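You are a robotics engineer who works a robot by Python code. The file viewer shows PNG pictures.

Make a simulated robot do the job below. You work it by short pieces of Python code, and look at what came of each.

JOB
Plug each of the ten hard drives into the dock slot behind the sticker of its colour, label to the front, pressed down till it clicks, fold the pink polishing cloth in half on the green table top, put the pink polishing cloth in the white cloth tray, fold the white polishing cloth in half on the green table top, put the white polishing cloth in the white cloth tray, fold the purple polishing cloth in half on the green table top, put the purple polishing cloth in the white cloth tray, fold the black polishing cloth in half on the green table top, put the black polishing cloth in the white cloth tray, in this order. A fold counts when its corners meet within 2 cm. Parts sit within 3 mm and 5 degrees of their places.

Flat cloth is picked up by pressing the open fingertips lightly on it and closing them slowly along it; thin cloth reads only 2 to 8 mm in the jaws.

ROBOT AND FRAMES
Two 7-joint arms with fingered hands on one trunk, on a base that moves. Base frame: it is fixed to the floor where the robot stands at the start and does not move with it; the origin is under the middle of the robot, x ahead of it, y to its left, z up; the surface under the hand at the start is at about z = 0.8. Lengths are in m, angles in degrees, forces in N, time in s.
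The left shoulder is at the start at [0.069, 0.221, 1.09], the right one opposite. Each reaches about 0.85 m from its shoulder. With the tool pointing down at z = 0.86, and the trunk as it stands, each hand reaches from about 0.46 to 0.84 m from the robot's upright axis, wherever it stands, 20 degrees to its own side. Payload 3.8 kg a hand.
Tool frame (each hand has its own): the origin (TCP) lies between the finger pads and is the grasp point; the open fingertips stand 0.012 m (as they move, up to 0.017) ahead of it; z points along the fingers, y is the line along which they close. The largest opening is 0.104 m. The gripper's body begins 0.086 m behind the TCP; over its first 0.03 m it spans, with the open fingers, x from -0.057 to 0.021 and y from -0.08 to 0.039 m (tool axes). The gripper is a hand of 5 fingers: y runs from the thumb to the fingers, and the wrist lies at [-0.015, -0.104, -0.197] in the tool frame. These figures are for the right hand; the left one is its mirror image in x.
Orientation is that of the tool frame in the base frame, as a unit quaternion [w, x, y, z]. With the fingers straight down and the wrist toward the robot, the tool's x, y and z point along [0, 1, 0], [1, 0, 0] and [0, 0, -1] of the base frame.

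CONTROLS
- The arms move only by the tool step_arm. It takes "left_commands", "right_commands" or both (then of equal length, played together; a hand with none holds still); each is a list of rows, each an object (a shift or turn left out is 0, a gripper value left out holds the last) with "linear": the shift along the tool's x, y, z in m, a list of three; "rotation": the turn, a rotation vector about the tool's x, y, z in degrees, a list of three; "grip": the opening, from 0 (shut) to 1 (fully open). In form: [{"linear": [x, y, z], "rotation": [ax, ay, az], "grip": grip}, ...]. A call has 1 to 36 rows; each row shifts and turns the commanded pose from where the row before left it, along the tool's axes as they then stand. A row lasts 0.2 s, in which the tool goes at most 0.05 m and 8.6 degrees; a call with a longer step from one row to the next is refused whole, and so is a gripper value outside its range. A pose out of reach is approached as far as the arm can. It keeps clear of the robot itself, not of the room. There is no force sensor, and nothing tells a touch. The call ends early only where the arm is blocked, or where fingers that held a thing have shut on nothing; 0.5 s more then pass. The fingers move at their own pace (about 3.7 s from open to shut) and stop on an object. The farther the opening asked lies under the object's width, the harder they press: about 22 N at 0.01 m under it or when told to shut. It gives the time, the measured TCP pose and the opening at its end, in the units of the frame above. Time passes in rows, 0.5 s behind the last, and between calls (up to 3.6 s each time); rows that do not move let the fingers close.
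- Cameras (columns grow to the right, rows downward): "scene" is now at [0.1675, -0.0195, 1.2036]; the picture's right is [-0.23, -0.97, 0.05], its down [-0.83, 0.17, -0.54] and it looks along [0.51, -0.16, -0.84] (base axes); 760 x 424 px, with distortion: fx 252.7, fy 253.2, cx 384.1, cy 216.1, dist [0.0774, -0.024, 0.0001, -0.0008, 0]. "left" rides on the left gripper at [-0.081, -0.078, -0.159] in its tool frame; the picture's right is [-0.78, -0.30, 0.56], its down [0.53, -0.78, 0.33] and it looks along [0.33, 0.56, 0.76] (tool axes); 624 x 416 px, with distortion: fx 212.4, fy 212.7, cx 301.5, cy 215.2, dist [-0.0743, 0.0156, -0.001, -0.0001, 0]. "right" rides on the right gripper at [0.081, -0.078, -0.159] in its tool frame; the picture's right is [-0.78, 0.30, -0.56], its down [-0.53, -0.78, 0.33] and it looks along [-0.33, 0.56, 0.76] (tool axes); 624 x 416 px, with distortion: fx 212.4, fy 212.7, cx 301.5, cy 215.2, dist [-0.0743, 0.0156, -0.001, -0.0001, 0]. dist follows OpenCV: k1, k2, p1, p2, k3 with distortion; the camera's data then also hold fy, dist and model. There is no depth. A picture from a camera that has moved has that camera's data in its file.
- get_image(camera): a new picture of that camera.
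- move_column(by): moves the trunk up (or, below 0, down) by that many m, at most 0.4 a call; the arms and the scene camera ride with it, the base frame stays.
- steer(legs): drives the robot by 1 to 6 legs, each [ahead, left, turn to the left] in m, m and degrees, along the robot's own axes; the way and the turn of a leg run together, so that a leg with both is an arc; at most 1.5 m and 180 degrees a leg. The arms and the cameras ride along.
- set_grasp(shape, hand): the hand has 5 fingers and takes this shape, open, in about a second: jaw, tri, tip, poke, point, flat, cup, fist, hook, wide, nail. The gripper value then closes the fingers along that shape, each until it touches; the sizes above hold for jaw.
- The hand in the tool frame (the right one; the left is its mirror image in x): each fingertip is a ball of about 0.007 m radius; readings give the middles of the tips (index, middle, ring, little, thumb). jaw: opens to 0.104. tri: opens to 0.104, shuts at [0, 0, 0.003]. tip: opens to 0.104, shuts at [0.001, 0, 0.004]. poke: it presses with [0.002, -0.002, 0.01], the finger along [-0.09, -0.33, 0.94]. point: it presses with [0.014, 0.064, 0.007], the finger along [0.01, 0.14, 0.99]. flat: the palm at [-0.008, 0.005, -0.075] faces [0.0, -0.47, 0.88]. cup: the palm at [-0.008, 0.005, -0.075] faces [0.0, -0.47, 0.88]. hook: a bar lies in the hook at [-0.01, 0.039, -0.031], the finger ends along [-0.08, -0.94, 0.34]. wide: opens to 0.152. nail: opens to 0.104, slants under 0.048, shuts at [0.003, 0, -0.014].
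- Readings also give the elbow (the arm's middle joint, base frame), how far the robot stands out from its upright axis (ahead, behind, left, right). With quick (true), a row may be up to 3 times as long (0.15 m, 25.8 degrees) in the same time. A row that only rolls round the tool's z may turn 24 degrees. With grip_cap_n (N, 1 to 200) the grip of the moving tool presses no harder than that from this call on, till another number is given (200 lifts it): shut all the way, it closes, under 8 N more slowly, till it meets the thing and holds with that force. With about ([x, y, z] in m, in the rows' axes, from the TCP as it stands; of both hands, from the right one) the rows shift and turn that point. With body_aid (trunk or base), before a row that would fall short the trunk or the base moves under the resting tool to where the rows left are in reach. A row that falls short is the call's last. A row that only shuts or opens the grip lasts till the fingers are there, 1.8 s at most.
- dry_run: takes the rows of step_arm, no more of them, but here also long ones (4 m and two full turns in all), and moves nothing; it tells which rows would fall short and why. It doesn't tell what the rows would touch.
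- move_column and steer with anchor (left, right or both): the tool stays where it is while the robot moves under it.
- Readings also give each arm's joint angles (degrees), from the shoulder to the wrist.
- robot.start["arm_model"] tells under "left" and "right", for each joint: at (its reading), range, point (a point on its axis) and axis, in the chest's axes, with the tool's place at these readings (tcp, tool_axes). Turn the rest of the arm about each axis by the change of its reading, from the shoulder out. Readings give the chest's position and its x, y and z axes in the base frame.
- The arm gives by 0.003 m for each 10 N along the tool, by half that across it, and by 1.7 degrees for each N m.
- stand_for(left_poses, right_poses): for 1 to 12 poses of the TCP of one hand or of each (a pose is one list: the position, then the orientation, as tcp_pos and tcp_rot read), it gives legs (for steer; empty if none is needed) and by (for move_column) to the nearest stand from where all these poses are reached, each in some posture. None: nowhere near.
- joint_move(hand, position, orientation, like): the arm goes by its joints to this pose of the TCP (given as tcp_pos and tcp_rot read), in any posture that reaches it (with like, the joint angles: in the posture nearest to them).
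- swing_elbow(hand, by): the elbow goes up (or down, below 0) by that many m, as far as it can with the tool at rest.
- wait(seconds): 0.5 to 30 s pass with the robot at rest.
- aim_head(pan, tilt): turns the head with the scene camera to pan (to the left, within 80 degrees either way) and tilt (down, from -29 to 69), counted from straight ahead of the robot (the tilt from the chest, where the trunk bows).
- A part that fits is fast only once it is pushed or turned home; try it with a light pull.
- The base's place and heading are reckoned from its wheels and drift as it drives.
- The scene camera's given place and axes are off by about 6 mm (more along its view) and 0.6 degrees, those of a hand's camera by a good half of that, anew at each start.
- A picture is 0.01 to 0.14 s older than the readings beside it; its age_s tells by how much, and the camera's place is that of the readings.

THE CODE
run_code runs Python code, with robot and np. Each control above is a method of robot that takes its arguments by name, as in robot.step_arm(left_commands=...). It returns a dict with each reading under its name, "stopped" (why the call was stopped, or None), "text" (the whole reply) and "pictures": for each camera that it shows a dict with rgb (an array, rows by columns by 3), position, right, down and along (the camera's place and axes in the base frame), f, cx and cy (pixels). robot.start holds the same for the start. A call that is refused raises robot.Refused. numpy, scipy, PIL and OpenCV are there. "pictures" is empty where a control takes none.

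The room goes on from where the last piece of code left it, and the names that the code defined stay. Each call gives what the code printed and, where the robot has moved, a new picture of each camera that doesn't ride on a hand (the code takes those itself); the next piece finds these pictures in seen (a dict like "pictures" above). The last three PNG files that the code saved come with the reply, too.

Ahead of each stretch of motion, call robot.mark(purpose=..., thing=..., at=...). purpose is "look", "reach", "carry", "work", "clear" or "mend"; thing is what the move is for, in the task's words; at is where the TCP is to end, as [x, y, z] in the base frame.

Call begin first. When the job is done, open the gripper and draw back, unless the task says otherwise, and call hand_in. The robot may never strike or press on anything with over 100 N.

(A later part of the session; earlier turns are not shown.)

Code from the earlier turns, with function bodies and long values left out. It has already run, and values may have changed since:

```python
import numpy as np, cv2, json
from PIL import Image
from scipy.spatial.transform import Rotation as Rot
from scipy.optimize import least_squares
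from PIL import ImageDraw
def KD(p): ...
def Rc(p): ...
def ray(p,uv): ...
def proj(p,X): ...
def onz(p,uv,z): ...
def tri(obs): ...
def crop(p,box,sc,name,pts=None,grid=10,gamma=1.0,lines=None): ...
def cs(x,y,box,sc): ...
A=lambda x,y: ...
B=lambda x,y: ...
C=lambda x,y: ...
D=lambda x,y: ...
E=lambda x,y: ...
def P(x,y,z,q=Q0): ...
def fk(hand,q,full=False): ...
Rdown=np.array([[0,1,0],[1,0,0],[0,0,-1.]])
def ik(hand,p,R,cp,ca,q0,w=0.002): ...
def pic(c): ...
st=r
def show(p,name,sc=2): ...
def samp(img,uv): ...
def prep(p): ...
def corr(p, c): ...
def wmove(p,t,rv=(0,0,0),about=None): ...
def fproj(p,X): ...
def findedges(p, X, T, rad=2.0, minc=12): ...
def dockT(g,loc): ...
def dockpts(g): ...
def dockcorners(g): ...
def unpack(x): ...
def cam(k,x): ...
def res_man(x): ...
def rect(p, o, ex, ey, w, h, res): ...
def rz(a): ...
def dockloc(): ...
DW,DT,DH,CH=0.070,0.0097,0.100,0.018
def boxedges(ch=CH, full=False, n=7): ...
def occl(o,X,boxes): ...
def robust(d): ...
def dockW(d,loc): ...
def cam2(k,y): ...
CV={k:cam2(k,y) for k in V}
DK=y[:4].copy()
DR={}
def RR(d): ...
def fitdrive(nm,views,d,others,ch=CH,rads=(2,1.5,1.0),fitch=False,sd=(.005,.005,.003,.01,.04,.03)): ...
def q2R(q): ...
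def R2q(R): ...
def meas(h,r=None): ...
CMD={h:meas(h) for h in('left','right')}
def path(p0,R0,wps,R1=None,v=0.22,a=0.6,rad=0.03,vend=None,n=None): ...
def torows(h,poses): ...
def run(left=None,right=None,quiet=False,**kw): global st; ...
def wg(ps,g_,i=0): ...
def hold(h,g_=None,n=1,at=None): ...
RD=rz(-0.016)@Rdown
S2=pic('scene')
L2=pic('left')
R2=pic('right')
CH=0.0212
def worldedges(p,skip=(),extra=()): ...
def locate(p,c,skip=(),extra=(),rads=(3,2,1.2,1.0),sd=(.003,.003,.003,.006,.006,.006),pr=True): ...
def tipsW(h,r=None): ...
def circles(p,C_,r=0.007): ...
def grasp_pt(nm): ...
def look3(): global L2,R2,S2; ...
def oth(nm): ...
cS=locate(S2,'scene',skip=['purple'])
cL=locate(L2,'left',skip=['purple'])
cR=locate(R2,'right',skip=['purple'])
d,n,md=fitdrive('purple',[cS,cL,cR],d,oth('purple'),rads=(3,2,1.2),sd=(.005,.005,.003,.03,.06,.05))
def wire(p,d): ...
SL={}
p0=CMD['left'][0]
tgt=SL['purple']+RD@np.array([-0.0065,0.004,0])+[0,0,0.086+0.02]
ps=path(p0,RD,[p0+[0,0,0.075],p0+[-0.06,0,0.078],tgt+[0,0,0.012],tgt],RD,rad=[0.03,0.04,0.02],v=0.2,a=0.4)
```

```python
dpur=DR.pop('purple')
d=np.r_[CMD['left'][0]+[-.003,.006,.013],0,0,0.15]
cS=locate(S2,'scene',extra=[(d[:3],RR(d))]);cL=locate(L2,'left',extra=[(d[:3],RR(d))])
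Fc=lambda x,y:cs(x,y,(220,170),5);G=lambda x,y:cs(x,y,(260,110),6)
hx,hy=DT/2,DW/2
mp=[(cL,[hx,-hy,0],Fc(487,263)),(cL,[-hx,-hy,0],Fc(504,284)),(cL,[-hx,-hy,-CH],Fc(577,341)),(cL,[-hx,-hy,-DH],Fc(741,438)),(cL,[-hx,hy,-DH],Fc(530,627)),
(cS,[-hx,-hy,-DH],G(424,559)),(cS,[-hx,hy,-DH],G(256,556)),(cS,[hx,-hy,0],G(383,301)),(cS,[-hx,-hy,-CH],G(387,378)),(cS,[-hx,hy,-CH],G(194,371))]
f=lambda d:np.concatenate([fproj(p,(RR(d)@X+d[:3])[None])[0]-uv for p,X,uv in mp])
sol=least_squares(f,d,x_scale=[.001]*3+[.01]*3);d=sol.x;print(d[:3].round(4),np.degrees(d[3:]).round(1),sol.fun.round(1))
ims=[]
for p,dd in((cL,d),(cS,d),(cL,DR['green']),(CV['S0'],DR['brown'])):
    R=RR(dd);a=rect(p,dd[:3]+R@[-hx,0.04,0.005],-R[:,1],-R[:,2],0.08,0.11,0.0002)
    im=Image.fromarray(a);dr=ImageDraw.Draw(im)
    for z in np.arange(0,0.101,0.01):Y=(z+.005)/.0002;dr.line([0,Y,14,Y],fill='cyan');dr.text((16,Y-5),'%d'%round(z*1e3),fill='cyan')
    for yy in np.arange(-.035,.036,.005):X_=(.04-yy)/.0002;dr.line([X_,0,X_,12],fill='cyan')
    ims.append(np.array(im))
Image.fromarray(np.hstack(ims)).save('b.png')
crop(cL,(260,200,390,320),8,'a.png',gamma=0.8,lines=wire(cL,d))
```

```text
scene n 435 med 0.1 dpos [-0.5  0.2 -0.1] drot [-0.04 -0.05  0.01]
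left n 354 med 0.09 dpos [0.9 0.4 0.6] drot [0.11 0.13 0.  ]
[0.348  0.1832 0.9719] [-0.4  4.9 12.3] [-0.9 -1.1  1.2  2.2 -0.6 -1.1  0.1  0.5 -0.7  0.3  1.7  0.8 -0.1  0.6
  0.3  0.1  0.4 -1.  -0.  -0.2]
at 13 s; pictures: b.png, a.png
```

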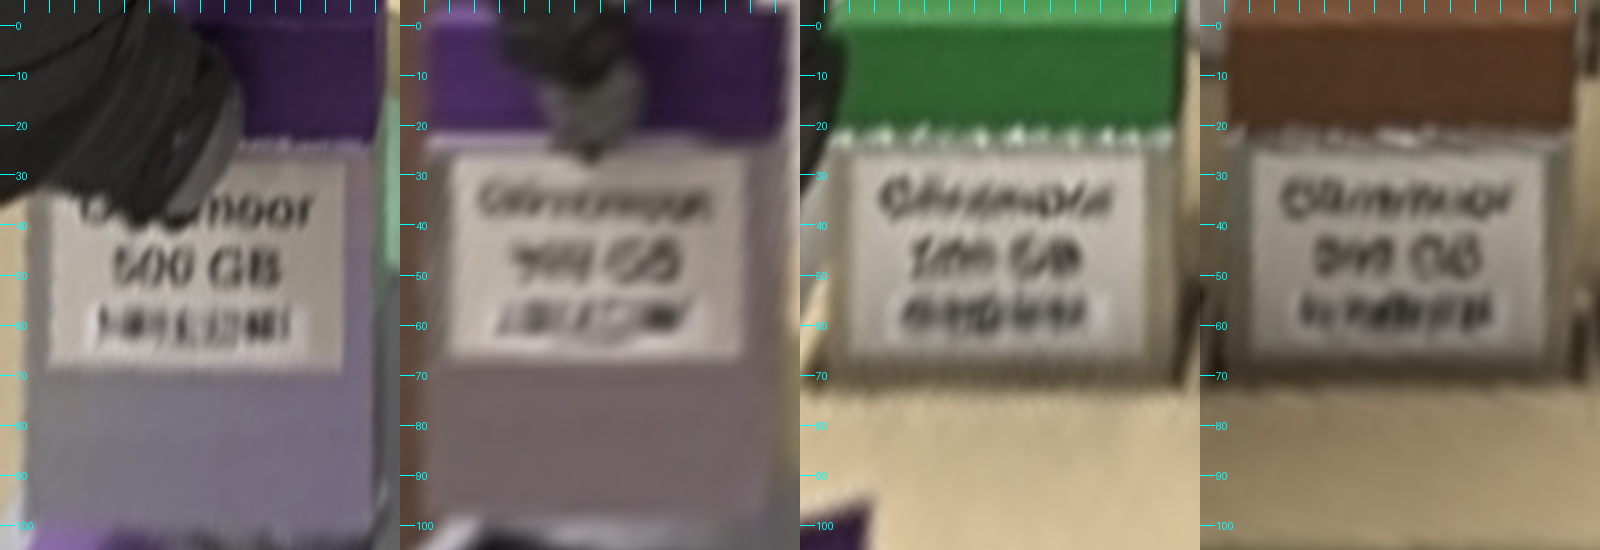

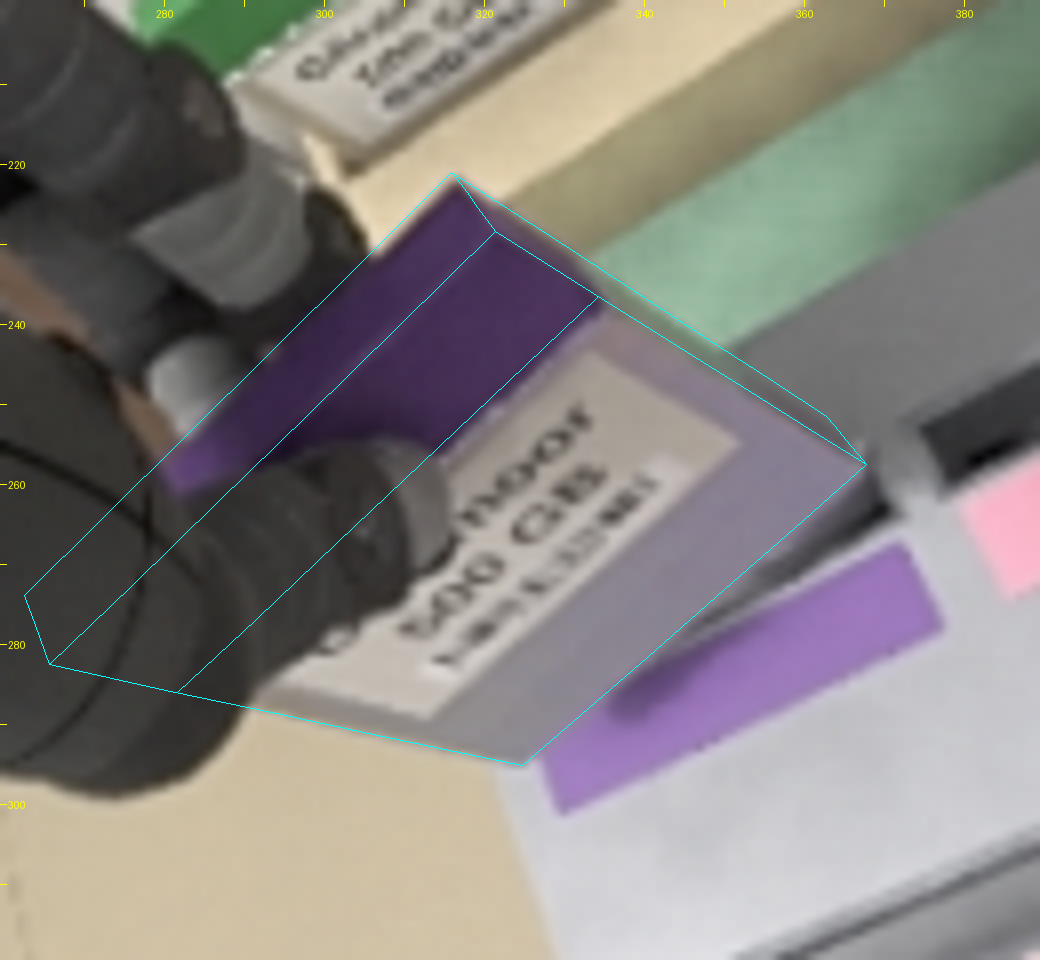

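```python
LB=[0.0297,0.0257,0.0675]
def heldedges(lb=None):
    lw,lt,lb_=lb if lb is not None else LB;hx,hy=DT/2,DW/2;L=[];F=[-1,0,0]
    for a in np.linspace(-.9,.9,12):
        L.append(([-hx,a*lw,-lb_],[0,1,0],F,F));L.append(([-hx,a*hy,-DH],[0,1,0],F,F))
        L.append(([hx,a*hy,0],[0,1,0],[0,0,1],[0,0,1]))
    for a in np.linspace(-.9,.9,6):
        L.append(([-hx,a*lw,-lt],[0,1,0],F,F))
    for sy in(-1,1):
        for a in np.linspace(.1,.9,8):L.append(([-hx,sy*lw,-lt-a*(lb_-lt)],[0,0,1],F,F))
    for z in np.linspace(.003,.097,16):
        L.append(([-hx,hy,-z],[0,0,1],F,F));L.append(([0,-hy,-z],[0,0,1],F,F))  # right silhouette chosen per view
    for a in(-.3,.3):L.append(([a*hx,-hy,0],[1,0,0],[0,0,1],[0,0,1]))
    return [np.array(q,float) for q in zip(*L)]
THUMB=np.zeros((416,624),np.uint8)
cv2.fillPoly(THUMB,[np.array([(0,270),(105,258),(200,178),(235,170),(290,205),(306,226),(284,254),(300,251),(313,252),(320,262),(317,272),(293,287),(286,299),(270,302),(222,296),(190,345),(168,365),(150,416),(0,416)])],1)
def heldX(p,d,lb=None):
    X,T,n1,n2=heldedges(lb);R=RR(d);o=(p['position']-d[:3])@R
    X[X[:,0]==0,0]=np.where(np.abs(T[X[:,0]==0,2])>0.5,DT/2 if o[1]<-DW/2 else -DT/2,0)
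    return X,T
def fitheld(views,d,rads=(3,2,1.3,1.0),sd=(.004,.004,.003,.05,.08,.1),fitlb=False,pr=True):
    d=np.r_[d,LB];d0=d.copy();sd=np.r_[sd,[.002 if fitlb else 1e-6]*3]
    for rad in rads:
        ob=[]
        for p,c in views:
            X,T=heldX(p,d,d[6:]);R=RR(d);W=X@R.T+d[:3];ok,e,n=findedges(p,W,T@R.T,rad,minc=8)
            ok&=~occl(p['position'],W,[(DR[o][:3],RR(DR[o])) for o in DR])
            if c=='left':
                ei=np.clip(np.round(e).astype(int),0,[623,415]);ok&=THUMB[ei[:,1],ei[:,0]]==0
            else: ok&=~((X[:,2]>-0.03)&(X[:,1]>-0.02)&(X[:,1]<0.03))
            ob.append((ok,e,n))
        def res(d):
            r=[(d-d0)/sd]
            for (p,c),(ok,e,n) in zip(views,ob):
                W=heldX(p,d,d[6:])[0]@RR(d).T+d[:3]
                if ok.any():r.append(robust(((fproj(p,W[ok])-e[ok])*n[ok]).sum(1)/0.3))
            return np.concatenate(r)
        sol=least_squares(res,d,x_scale=sd);d=sol.x
    if pr:print('held',d[:3].round(4),np.degrees(d[3:6]).round(1),d[6:].round(4),[int(o[0].sum()) for o in ob],'med',np.median(abs(sol.fun)).round(2),'bottom',(d[:3]+RR(d)@[0,0,-DH]).round(4))
    return d[:6] if not fitlb else d
dd=fitheld([(cL,'left'),(cS,'scene')],d,fitlb=True)
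fitheld([(cL,'left')],dd[:6]);fitheld([(cS,'scene')],dd[:6])
d=dd[:6]
crop(cL,(260,200,390,320),8,'a.png',gamma=0.8,pts=fproj(cL,heldX(cL,d,dd[6:])[0]@RR(d).T+d[:3]))
crop(cS,(280,145,345,215),12,'b.png',gamma=0.8,pts=fproj(cS,heldX(cS,d,dd[6:])[0]@RR(d).T+d[:3]))
```

```text
held [0.3475 0.1831 0.9725] [-0.5  5.3 10.9] [0.0295 0.0263 0.0669] [69, 68] med 0.41 bottom [0.3385 0.1815 0.8729]
held [0.3482 0.1837 0.9711] [-0.4  5.4 11.3] [0.0297 0.0257 0.0675] [68] med 0.34 bottom [0.3389 0.182  0.8715]
held [0.351  0.1862 0.9702] [-0.1  4.8 11.8] [0.0297 0.0257 0.0675] [70] med 0.31 bottom [0.3426 0.1852 0.8705]
at 13 s; pictures: a.png, b.png
```

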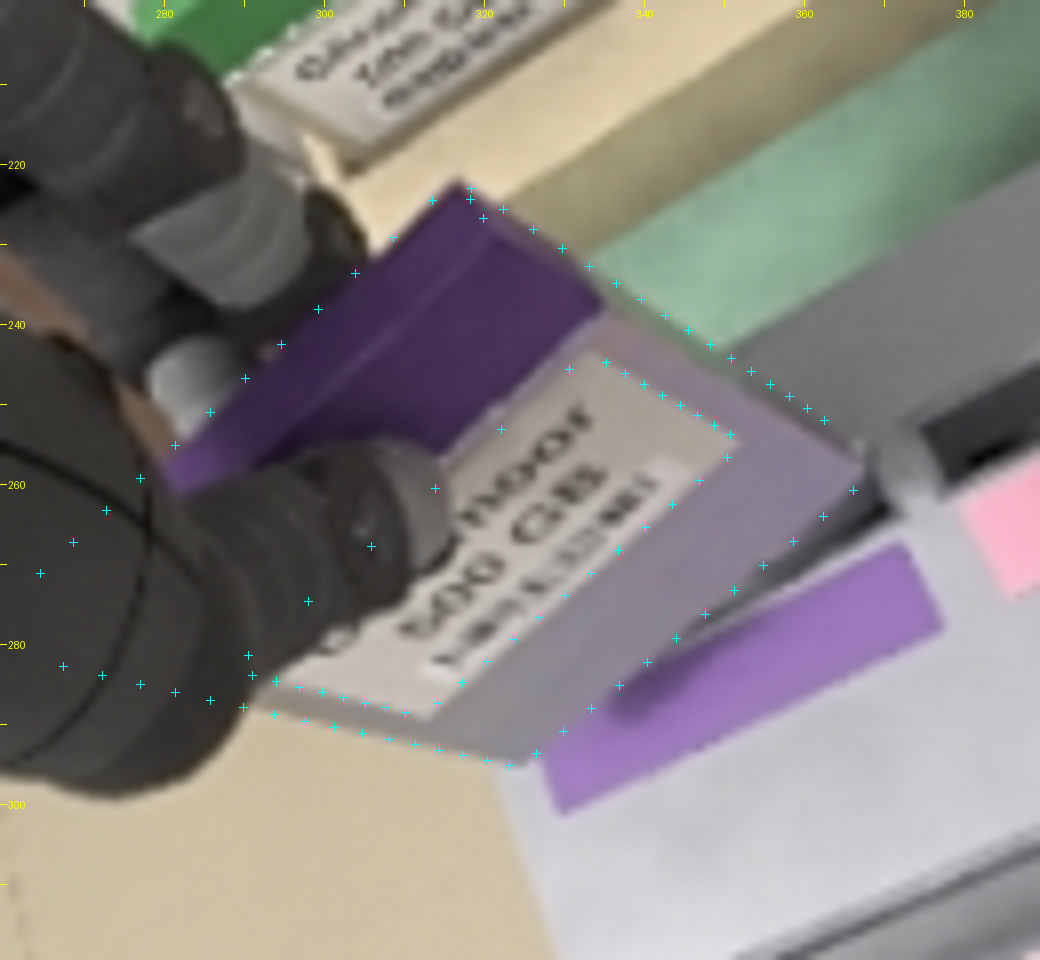

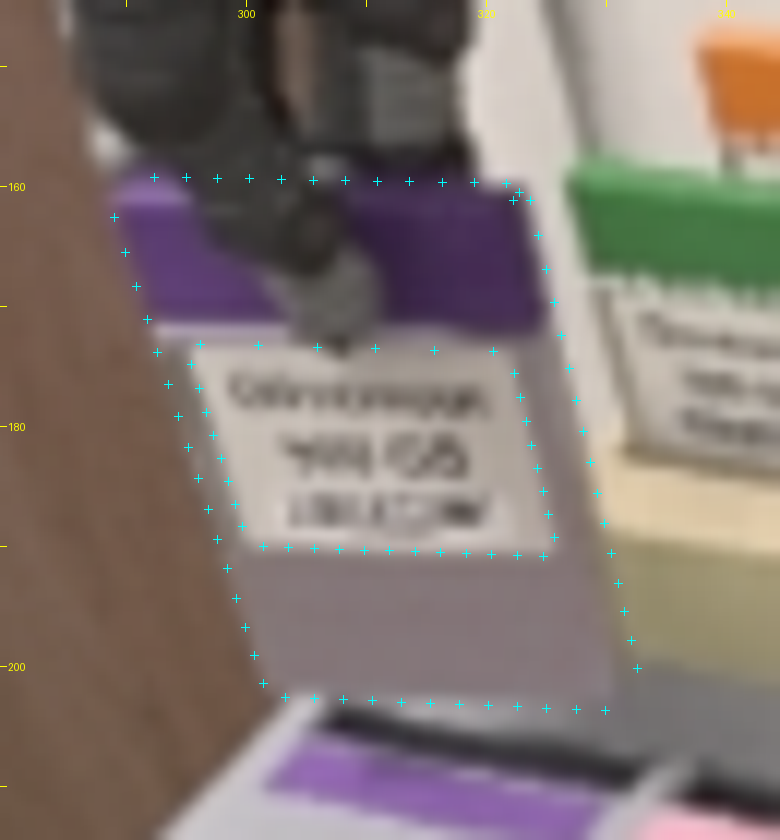

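```python
LB=[0.0296,0.0262,0.0670]
def aim(nm,d,h):
    """hand pose that puts the held drive (pose d) upright with its bottom h over the slot top"""
    Rt=rz(DK[3]);ct=SL[nm]+[0,0,h+DH];dR=Rt@RR(d).T;p,R=CMD['left']
    return ct+dR@(p-d[:3]),dR@R,np.r_[ct,0,0,DK[3]]
def measure(nm,dg,save=True,rads=(3,2,1.3,1.0)):
    global cS,cL,S2,L2
    S2=pic('scene');L2=pic('left');ex=[(dg[:3],RR(dg))]
    cS=locate(S2,'scene',extra=ex);cL=locate(L2,'left',extra=ex)
    d=fitheld([(cL,'left'),(cS,'scene')],dg,rads=rads)
    b_=d[:3]+RR(d)@[0,0,-DH];print(nm,'bottom-slot mm',((b_-SL[nm])*1e3).round(1),'rot err',(np.degrees(d[3:6]-[0,0,DK[3]])).round(1))
    if save:
        crop(cL,(260,200,400,320),6,'a.png',gamma=0.8,pts=fproj(cL,heldX(cL,d)[0]@RR(d).T+d[:3]))
        u=fproj(cS,d[None,:3])[0].astype(int);crop(cS,(u[0]-45,u[1]-15,u[0]+45,u[1]+75),8,'b.png',gamma=0.8,pts=fproj(cS,heldX(cS,d)[0]@RR(d).T+d[:3]))
    return d
p,R,dg=aim('purple',d,0.006)
robot.mark(purpose='carry',thing='purple hard drive',at=p.tolist())
run(left=path(*CMD['left'],[p],R,n=4));print(st['left_fingertips'])
d=measure('purple',dg)
```

```text
left t 14.1 at [0.3468 0.1816 0.9471] meas-cmd mm [-0.6  0.3  0.5] deg [ 0.1 -0.  -0.1] open 0.0 q [42.2, 69.4, -13.0, 109.7, 69.1, -72.0, 11.2]
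[[-0.0069, 0.0074, 0.005], [0.0106, 0.0062, 0.0032], [0.0266, 0.0031, -0.0001], [0.0428, 0.0027, -0.0126], [-0.0012, -0.0119, 0.003]]
scene n 435 med 0.1 dpos [-0.4  0.3 -0. ] drot [-0.04 -0.04  0.01]
left n 355 med 0.11 dpos [ 0.8 -0.2  0.5] drot [ 0.25  0.19 -0.1 ]
held [0.3447 0.1862 0.959 ] [ 0.5 -1.  -3.6] [0.0296 0.0262 0.067 ] [66, 67] med 0.36 bottom [0.3464 0.1871 0.859 ]
purple bottom-slot mm [1.1 1.4 5.6] rot err [ 0.5 -1.  -2.7]
at 14 s; pictures: scene, a.png, b.png
```

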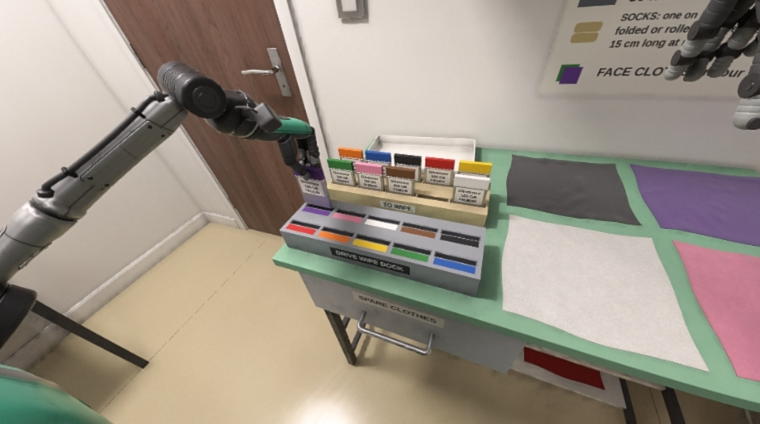

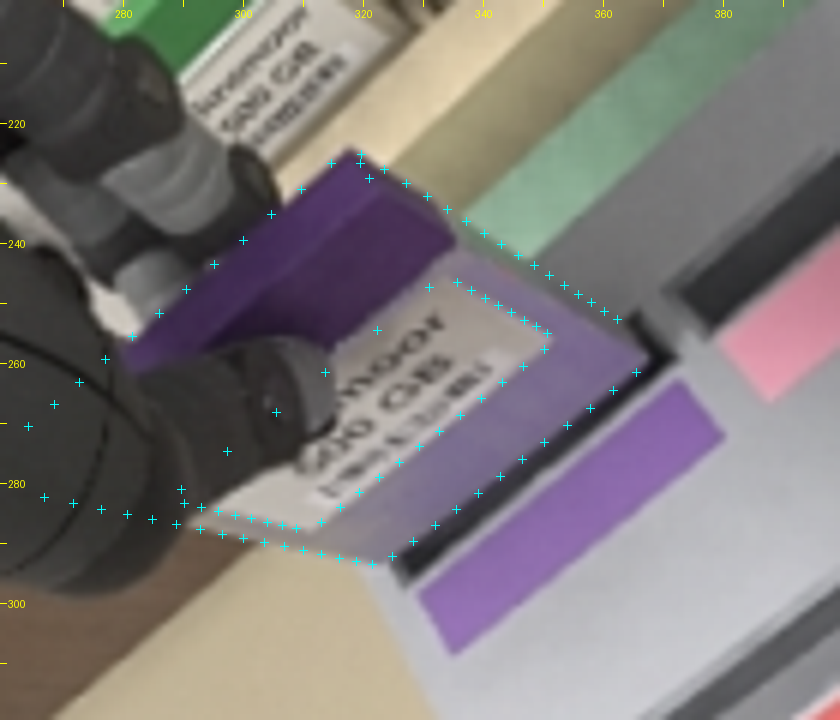

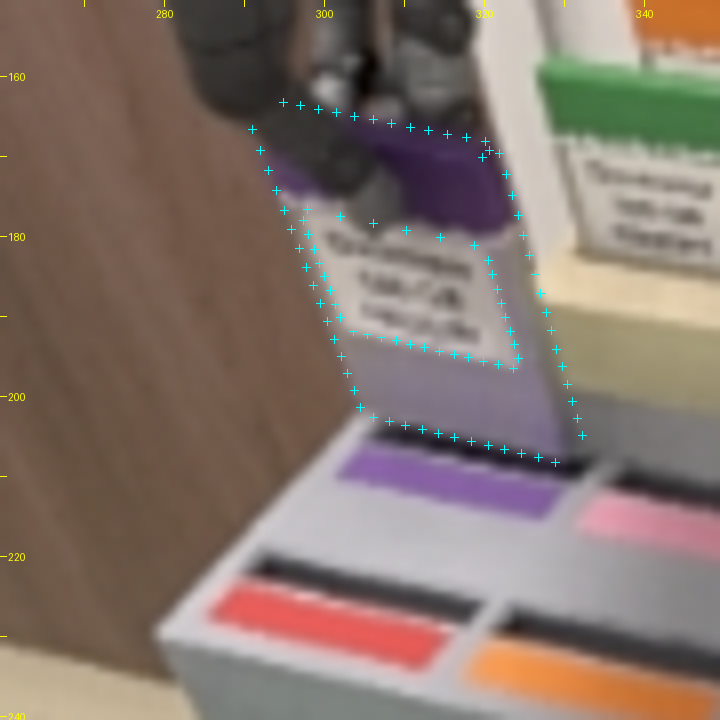

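```python
p,R,dg=aim('purple',d,0.003)
ps=path(*CMD['left'],[p],R,n=2)
p2=p+[0,0,-0.028];ps+=path(p,R,[p2],R,v=0.035,a=0.2);dg[2]-=0.028
robot.mark(purpose='carry',thing='purple hard drive',at=p2.tolist())
run(left=ps);print(st['left_fingertips'])
_he=heldedges
def heldX(p,d,lb=None):
    X,T,n1,n2=heldedges(lb);R=RR(d);o=(p['position']-d[:3])@R
    X[X[:,0]==0,0]=np.where(np.abs(T[X[:,0]==0,2])>0.5,DT/2 if o[1]<-DW/2 else -DT/2,0)
    return X,T
_fe=findedges
def fitheld(views,d,rads=(3,2,1.3,1.0),sd=(.004,.004,.003,.05,.08,.1),pr=True):
    d0=d.copy();sd=np.array(sd)
    for rad in rads:
        ob=[]
        for p,c in views:
            X,T=heldX(p,d);R=RR(d);W=X@R.T+d[:3];ok,e,n=findedges(p,W,T@R.T,rad,minc=8)
            ok&=~occl(p['position'],W,[(DR[o][:3],RR(DR[o])) for o in DR])&(W[:,2]>DK[2]+0.002)
            if c=='left':
                ei=np.clip(np.round(e).astype(int),0,[623,415]);ok&=THUMB[ei[:,1],ei[:,0]]==0
            else: ok&=~((X[:,2]>-0.03)&(X[:,1]>-0.02)&(X[:,1]<0.03))
            ob.append((ok,e,n,X))
        def res(d):
            r=[(d-d0)/sd]
            for (p,c),(ok,e,n,X) in zip(views,ob):
                if ok.any():r.append(robust(((fproj(p,X[ok]@RR(d).T+d[:3])-e[ok])*n[ok]).sum(1)/0.3))
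            return np.concatenate(r)
        sol=least_squares(res,d,x_scale=sd);d=sol.x
    if pr:print('held',d[:3].round(4),np.degrees(d[3:6]).round(1),[int(o[0].sum()) for o in ob],'med',np.median(abs(sol.fun)).round(2))
    return d
d=measure('purple',dg)
```

```text
left t 15.8 at [0.347  0.1806 0.916 ] meas-cmd mm [-1.  -0.2 -0.1] deg [ 0.1  0.  -0.1] open 0.0 q [38.3, 69.3, -13.8, 110.2, 65.7, -69.2, 15.2]
[[-0.0069, 0.0074, 0.005], [0.0106, 0.0062, 0.0032], [0.0266, 0.0031, -0.0001], [0.0428, 0.0027, -0.0126], [-0.0012, -0.0119, 0.003]]
scene n 439 med 0.11 dpos [-0.4  0.2 -0.1] drot [-0.04 -0.04  0.01]
left n 320 med 0.15 dpos [1.3 0.  0.8] drot [ 0.21  0.26 -0.1 ]
held [0.3449 0.1855 0.9286] [-0.4 -0.1 -2. ] [43, 49] med 0.32
purple bottom-slot mm [ -0.3  -0.8 -24.9] rot err [-0.4 -0.1 -1.1]
at 16 s; pictures: scene, a.png, b.png
```

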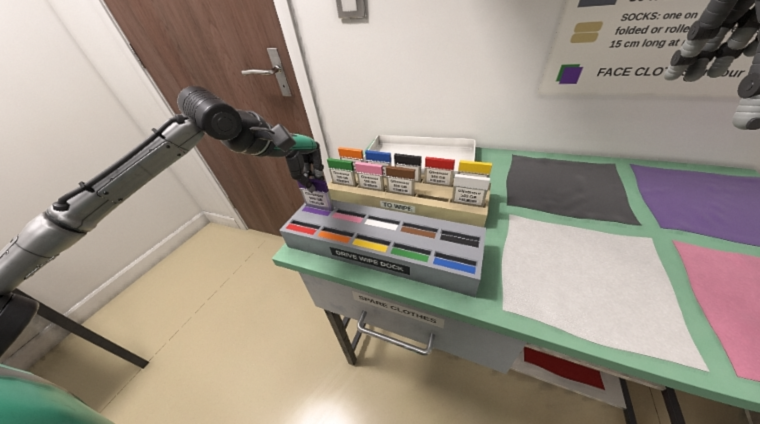

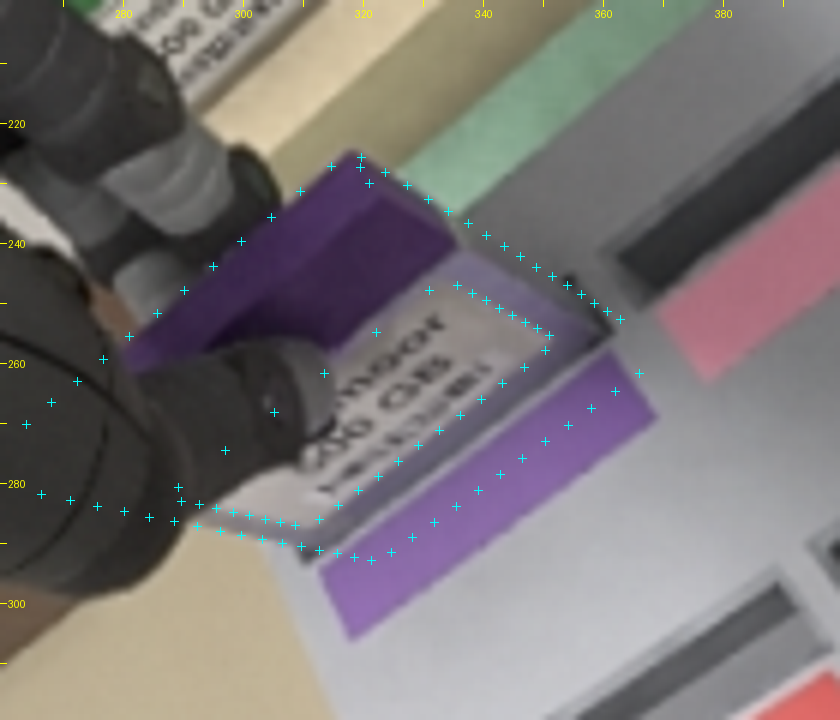

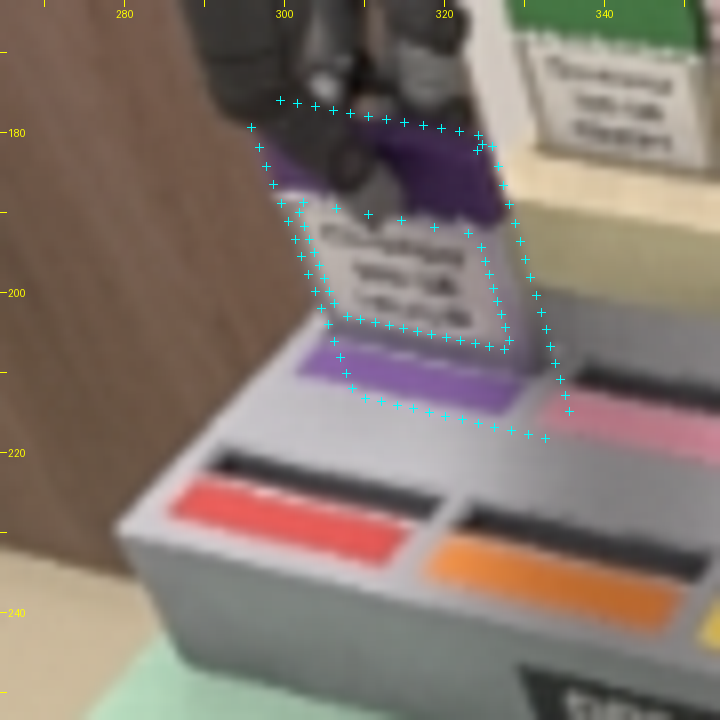

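```python
p,R=CMD['left'];p2=p+[0,0,-0.010]
robot.mark(purpose='work',thing='purple hard drive',at=p2.tolist())
run(left=path(p,R,[p2],R,v=0.025,a=0.2));print(st['left_fingertips'])
dg=d.copy();dg[2]-=0.008
d=measure('purple',dg)
```

```text
left t 16.7 at [0.3475 0.181  0.9102] meas-cmd mm [-0.5  0.2  4.1] deg [ 0.2 -0.3  0.1] open 0.0001 q [37.1, 69.3, -13.7, 110.2, 65.1, -67.9, 15.2]
[[-0.0069, 0.0074, 0.005], [0.0107, 0.0064, 0.0037], [0.0269, 0.0039, 0.0001], [0.0428, 0.0027, -0.0126], [-0.0012, -0.0119, 0.003]]
scene n 439 med 0.11 dpos [-0.4  0.2  0.1] drot [-0.03 -0.03  0.01]
left n 313 med 0.15 dpos [1.4 0.1 0.7] drot [ 0.22  0.22 -0.1 ]
held [0.3452 0.1861 0.9233] [-0.4 -0.3 -2.4] [41, 46] med 0.39
purple bottom-slot mm [  0.4  -0.2 -30.2] rot err [-0.4 -0.3 -1.6]
at 17 s; pictures: scene, a.png, b.png
```

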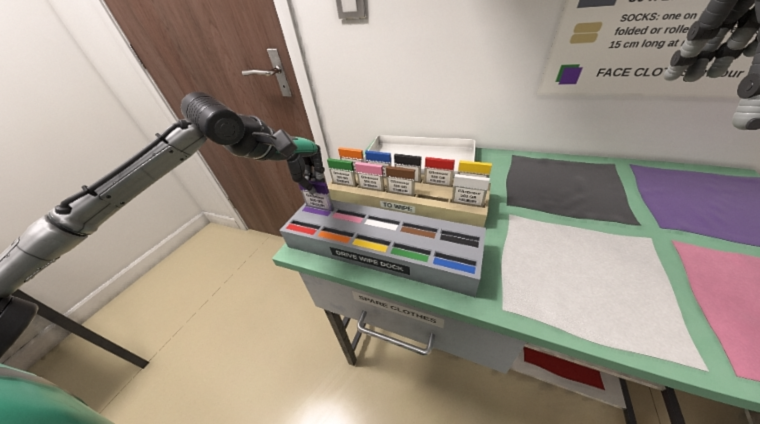

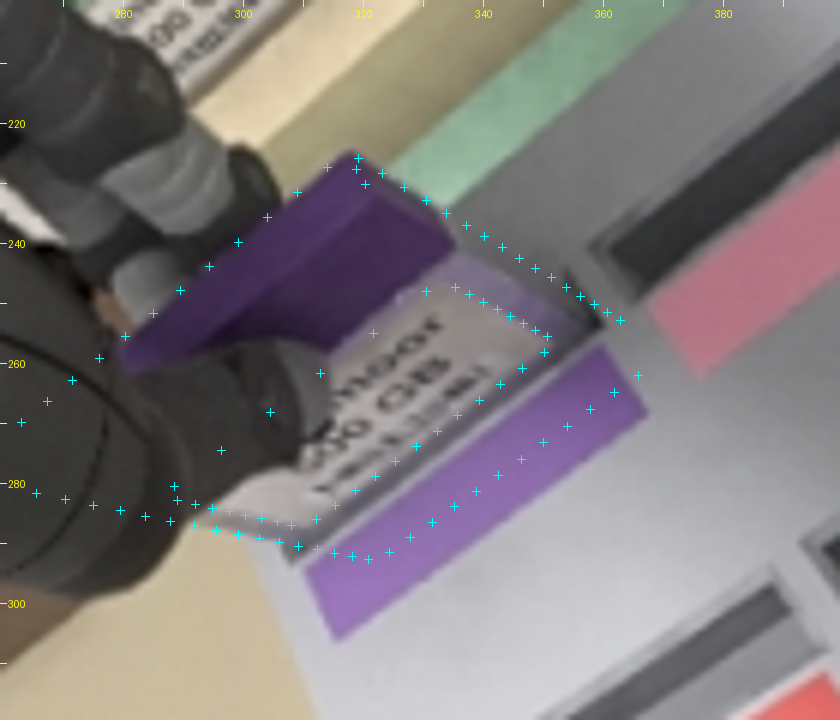

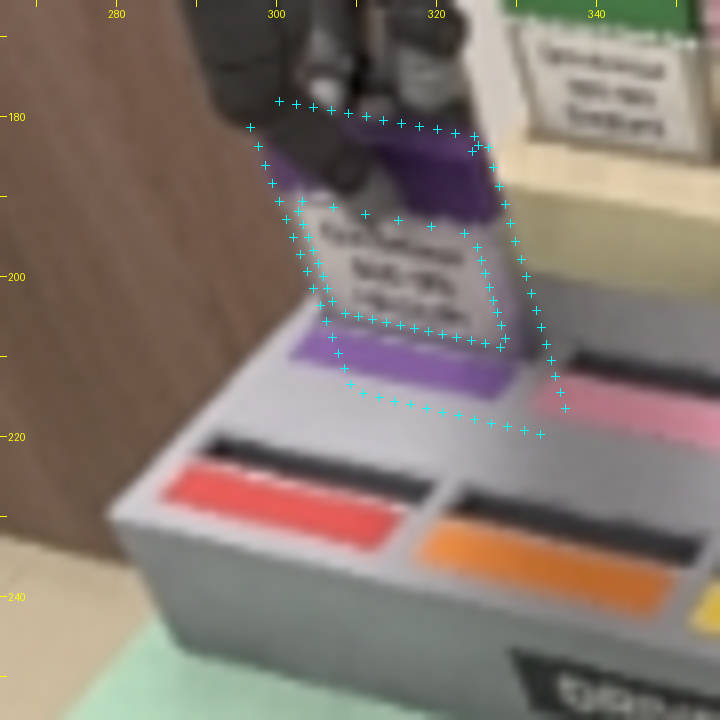

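```python
p,R=CMD['left'];p2=p+[0,0,-0.005]
run(left=path(p,R,[p2],R,v=0.02,a=0.2));print(st['left_fingertips'])
dg=d.copy();dg[2]-=0.002
d=measure('purple',dg)
```

```text
left t 17.2 at [0.3475 0.1809 0.9097] meas-cmd mm [-0.5  0.1  8.6] deg [ 0.1 -0.6  0.1] open 0.0002 q [36.8, 69.3, -13.7, 110.2, 65.0, -67.6, 15.2]
[[-0.0069, 0.0074, 0.005], [0.0107, 0.0064, 0.0037], [0.0269, 0.0039, 0.0001], [0.0428, 0.0027, -0.0126], [-0.0012, -0.0119, 0.003]]
scene n 441 med 0.11 dpos [-0.3  0.1 -0.1] drot [-0.03 -0.04  0.01]
left n 312 med 0.15 dpos [ 1.4 -0.1  0.8] drot [ 0.23  0.24 -0.11]
held [0.3453 0.1861 0.9232] [-0.3 -0.2 -2.6] [41, 48] med 0.4
purple bottom-slot mm [  0.4  -0.2 -30.2] rot err [-0.3 -0.2 -1.7]
at 17 s; pictures: scene, a.png, b.png
```

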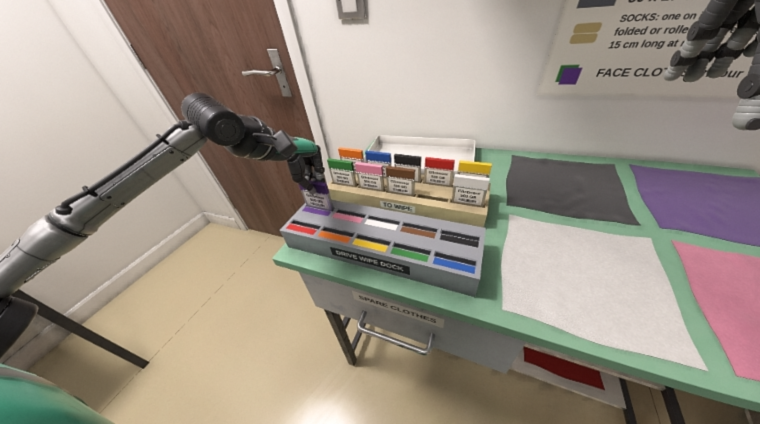

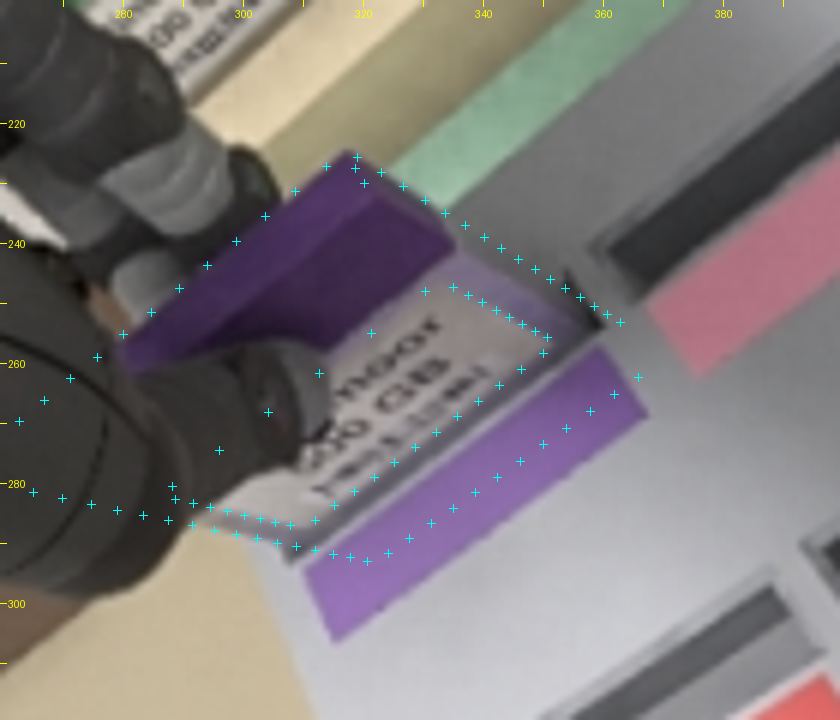

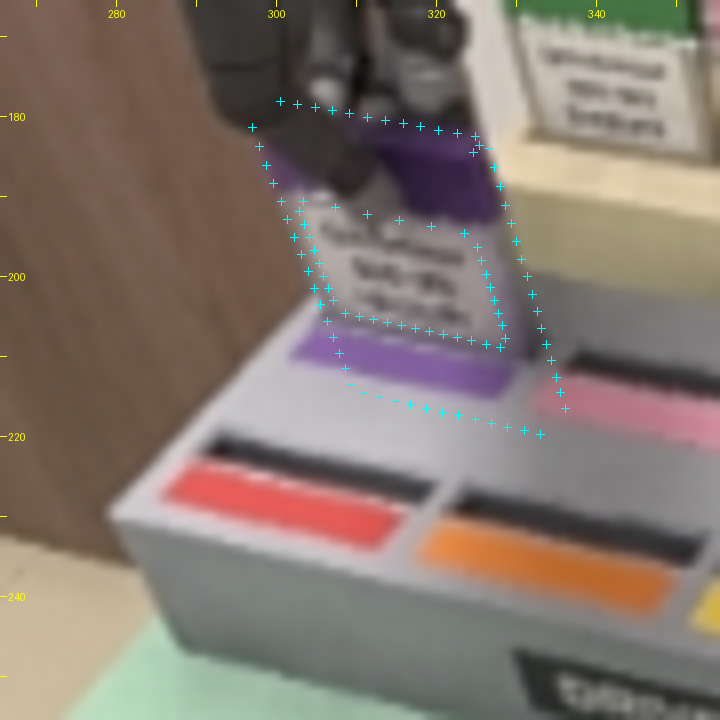

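```python
p,R=CMD['left'];p2=p.copy();p2[2]=0.9104+0.0022
run(left=path(p,R,[p2],R,v=0.03,a=0.2));print(st['left_fingertips'])
d=measure('purple',d,save=False)
```

```text
left t 18.0 at [0.3476 0.1809 0.9106] meas-cmd mm [-0.4  0.1 -2. ] deg [0.1 0.2 0.1] open 0.0002 q [37.7, 69.2, -13.9, 110.1, 65.3, -68.7, 15.2]
[[-0.0069, 0.0074, 0.005], [0.0107, 0.0064, 0.0037], [0.0269, 0.0039, 0.0001], [0.0428, 0.0027, -0.0126], [-0.0012, -0.0119, 0.003]]
scene n 437 med 0.11 dpos [-0.3  0.1  0. ] drot [-0.04 -0.03  0.01]
left n 315 med 0.15 dpos [1.3 0.1 0.6] drot [ 0.23  0.2  -0.1 ]
held [0.3452 0.1861 0.9233] [-0.4 -0.3 -2.4] [41, 47] med 0.32
purple bottom-slot mm [  0.5  -0.2 -30.2] rot err [-0.4 -0.3 -1.6]
at 18 s; pictures: scene
```

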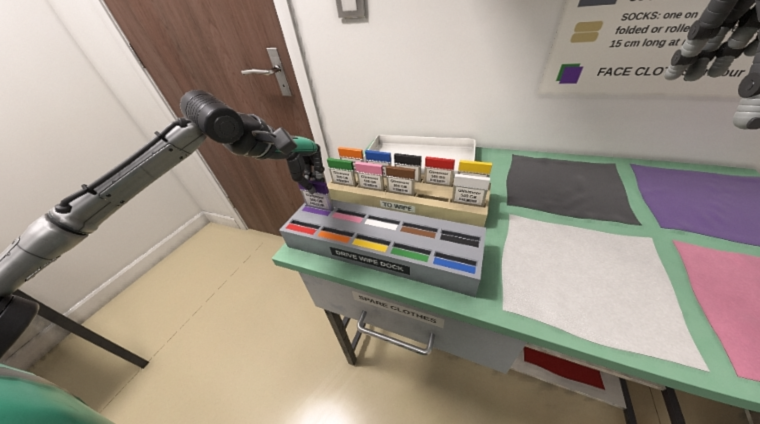

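```python
pN=CMD['left'][0].copy();pN[2]=0.9104
GOFF=rz(-DK[3])@(pN-np.r_[SL['purple'][:2],0.9233]);GR=rz(-DK[3])@CMD['left'][1]
print(GOFF.round(4),np.degrees(Rot.from_matrix(GR@Rdown.T).as_rotvec()).round(1))
ZTOP=0.9233
def seated(nm): DR[nm]=np.r_[SL[nm][:2],ZTOP,0,0,DK[3]]
seated('purple')
def fetch(nm,pN):
    """let go of the seated drive, go to drive nm and close on it"""
    p,R=CMD['left'];Rg=rz(-0.016)@GR;pg=DR[nm][:3]+rz(-0.016)@GOFF+[0,0,-0.001]
    robot.mark(purpose='clear',thing=prev+' hard drive',at=(pN+[0,0,0.04]).tolist())
    run(left=[(pN,R,None),(pN,R,0.3)],quiet=True)
    robot.mark(purpose='reach',thing=nm+' hard drive',at=pg.tolist())
    zc=0.958
    ps=path(pN,R,[np.r_[pN[:2],zc],np.r_[pg[:2],zc],pg],Rg,rad=[0.025,0.032],v=0.22,a=0.45)
    run(left=ps+hold('left',0.0,1,at=ps[-1]));print(st['left_fingertips'])
prev='purple'
fetch('pink',pN)
L2=pic('left');S2=pic('scene')
crop(L2,(220,150,440,340),4,'a.png',gamma=0.8);crop(S2,(290,110,430,230),6,'b.png')
```

```text
[ 0.0027 -0.0048 -0.0129] [ 0.  -4.3 -9.1]
left t 23.6 at [0.4664 0.0998 0.8943] meas-cmd mm [-0.6  0.7  0.7] deg [0.  0.1 0.1] open 0.0011 q [63.6, 41.1, -32.9, 85.6, 47.9, -73.3, 12.1]
[[-0.0051, 0.0078, 0.0054], [0.0109, 0.0052, 0.003], [0.0267, 0.002, 0.0003], [0.0427, 0.0026, -0.0126], [-0.0012, -0.0116, 0.0032]]
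at 24 s; pictures: scene, a.png, b.png
```

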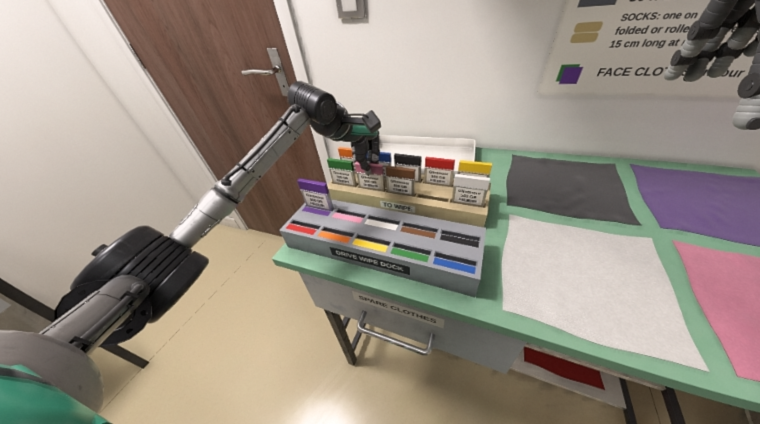

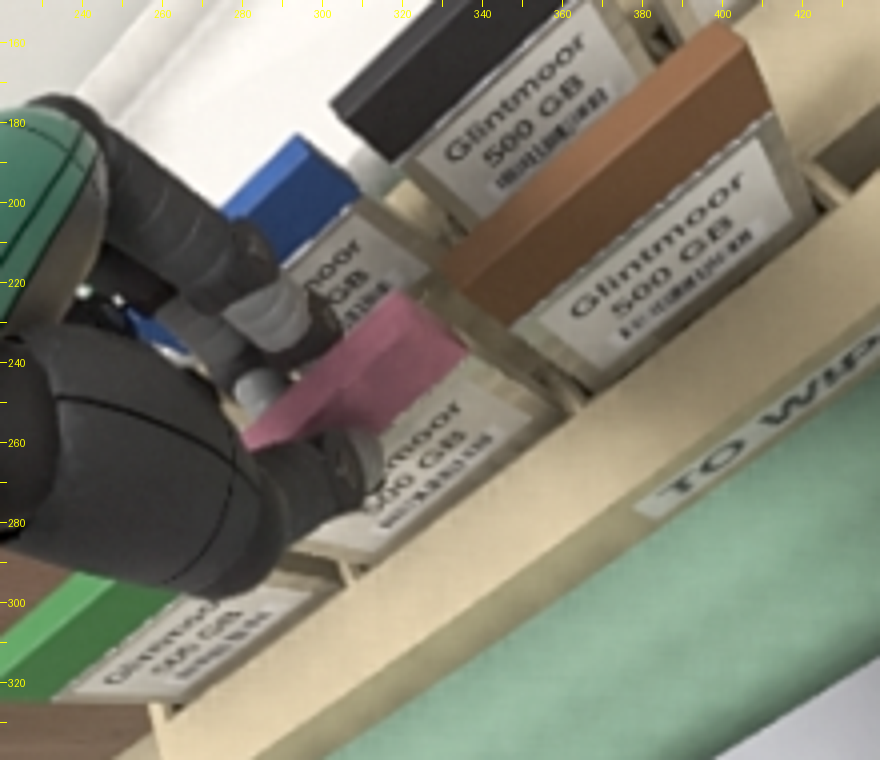

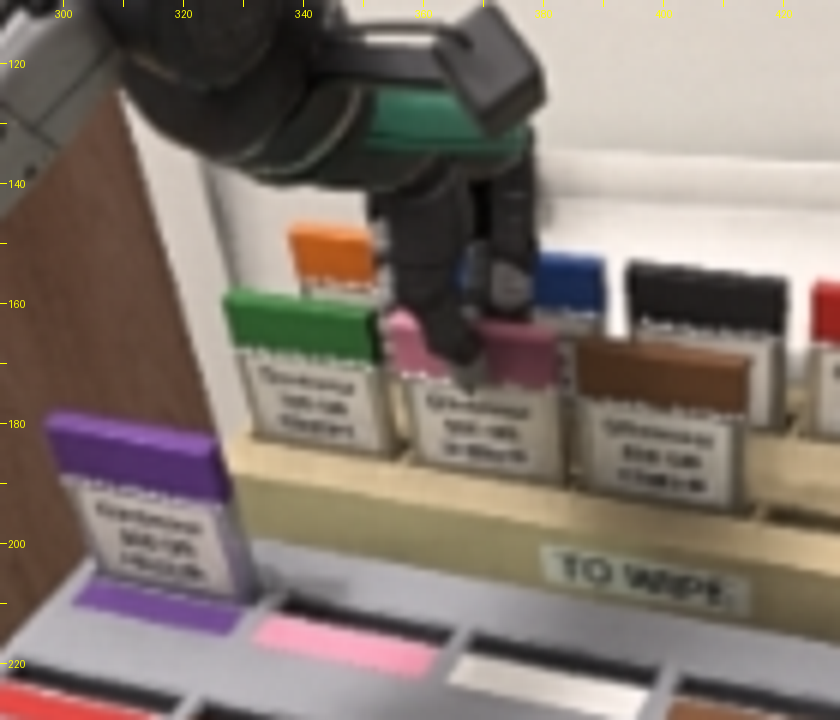

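```python
def carry(nm,high=False,h=0.010):
    global dg
    DR.pop(nm);p0,R0_=CMD['left'];R=rz(DK[3])@GR
    tgt=SL[nm]+[0,0,h+DH]+rz(DK[3])@GOFF;dg=np.r_[SL[nm]+[0,0,h+DH],0,0,DK[3]]
    robot.mark(purpose='carry',thing=nm+' hard drive',at=tgt.tolist())
    if high:
        zc=1.034
        ps=path(p0,R0_,[np.r_[p0[:2],zc],np.r_[tgt[:2],zc],tgt],R,rad=[0.03,0.02],v=0.22,a=0.4)
    else:
        zc=tgt[2]+0.012
        wp=[np.r_[p0[:2],zc]]
        if abs(tgt[1]-p0[1])>0.02: wp+=[np.r_[0.425,p0[1],zc],np.r_[0.385,tgt[1],zc]]
        wp+=[np.r_[tgt[:2],zc],tgt]
        ps=path(p0,R0_,wp,R,rad=[0.022]+[0.03]*(len(wp)-3)+[0.012],v=0.2,a=0.4)
    run(left=ps);print(st['left_fingertips'])
    return measure(nm,dg,rads=(5,3,2,1.3,1.0))
d=carry('pink')
```

```text
left t 25.6 at [0.3464 0.1006 0.9517] meas-cmd mm [-0.3 -0.2  1.1] deg [0.1 0.  0.1] open 0.0006 q [52.5, 58.7, -22.2, 115.9, 57.5, -82.6, 25.0]
[[-0.0084, 0.0061, 0.0056], [0.0103, 0.0064, 0.0032], [0.0268, 0.0045, 0.0014], [0.0427, 0.0026, -0.0126], [-0.0012, -0.0116, 0.0032]]
scene n 399 med 0.13 dpos [-0.6 -0.1 -0.2] drot [-0.   -0.07  0.03]
left n 348 med 0.11 dpos [ 0.9 -0.1  0.3] drot [ 0.19  0.14 -0.05]
held [0.3429 0.1022 0.9642] [ 3.6 -0.9 -1. ] [53, 57] med 0.69
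pink bottom-slot mm [ 0.4  2.8 10.9] rot err [ 3.6 -0.9 -0.1]
at 26 s; pictures: scene, a.png, b.png
```

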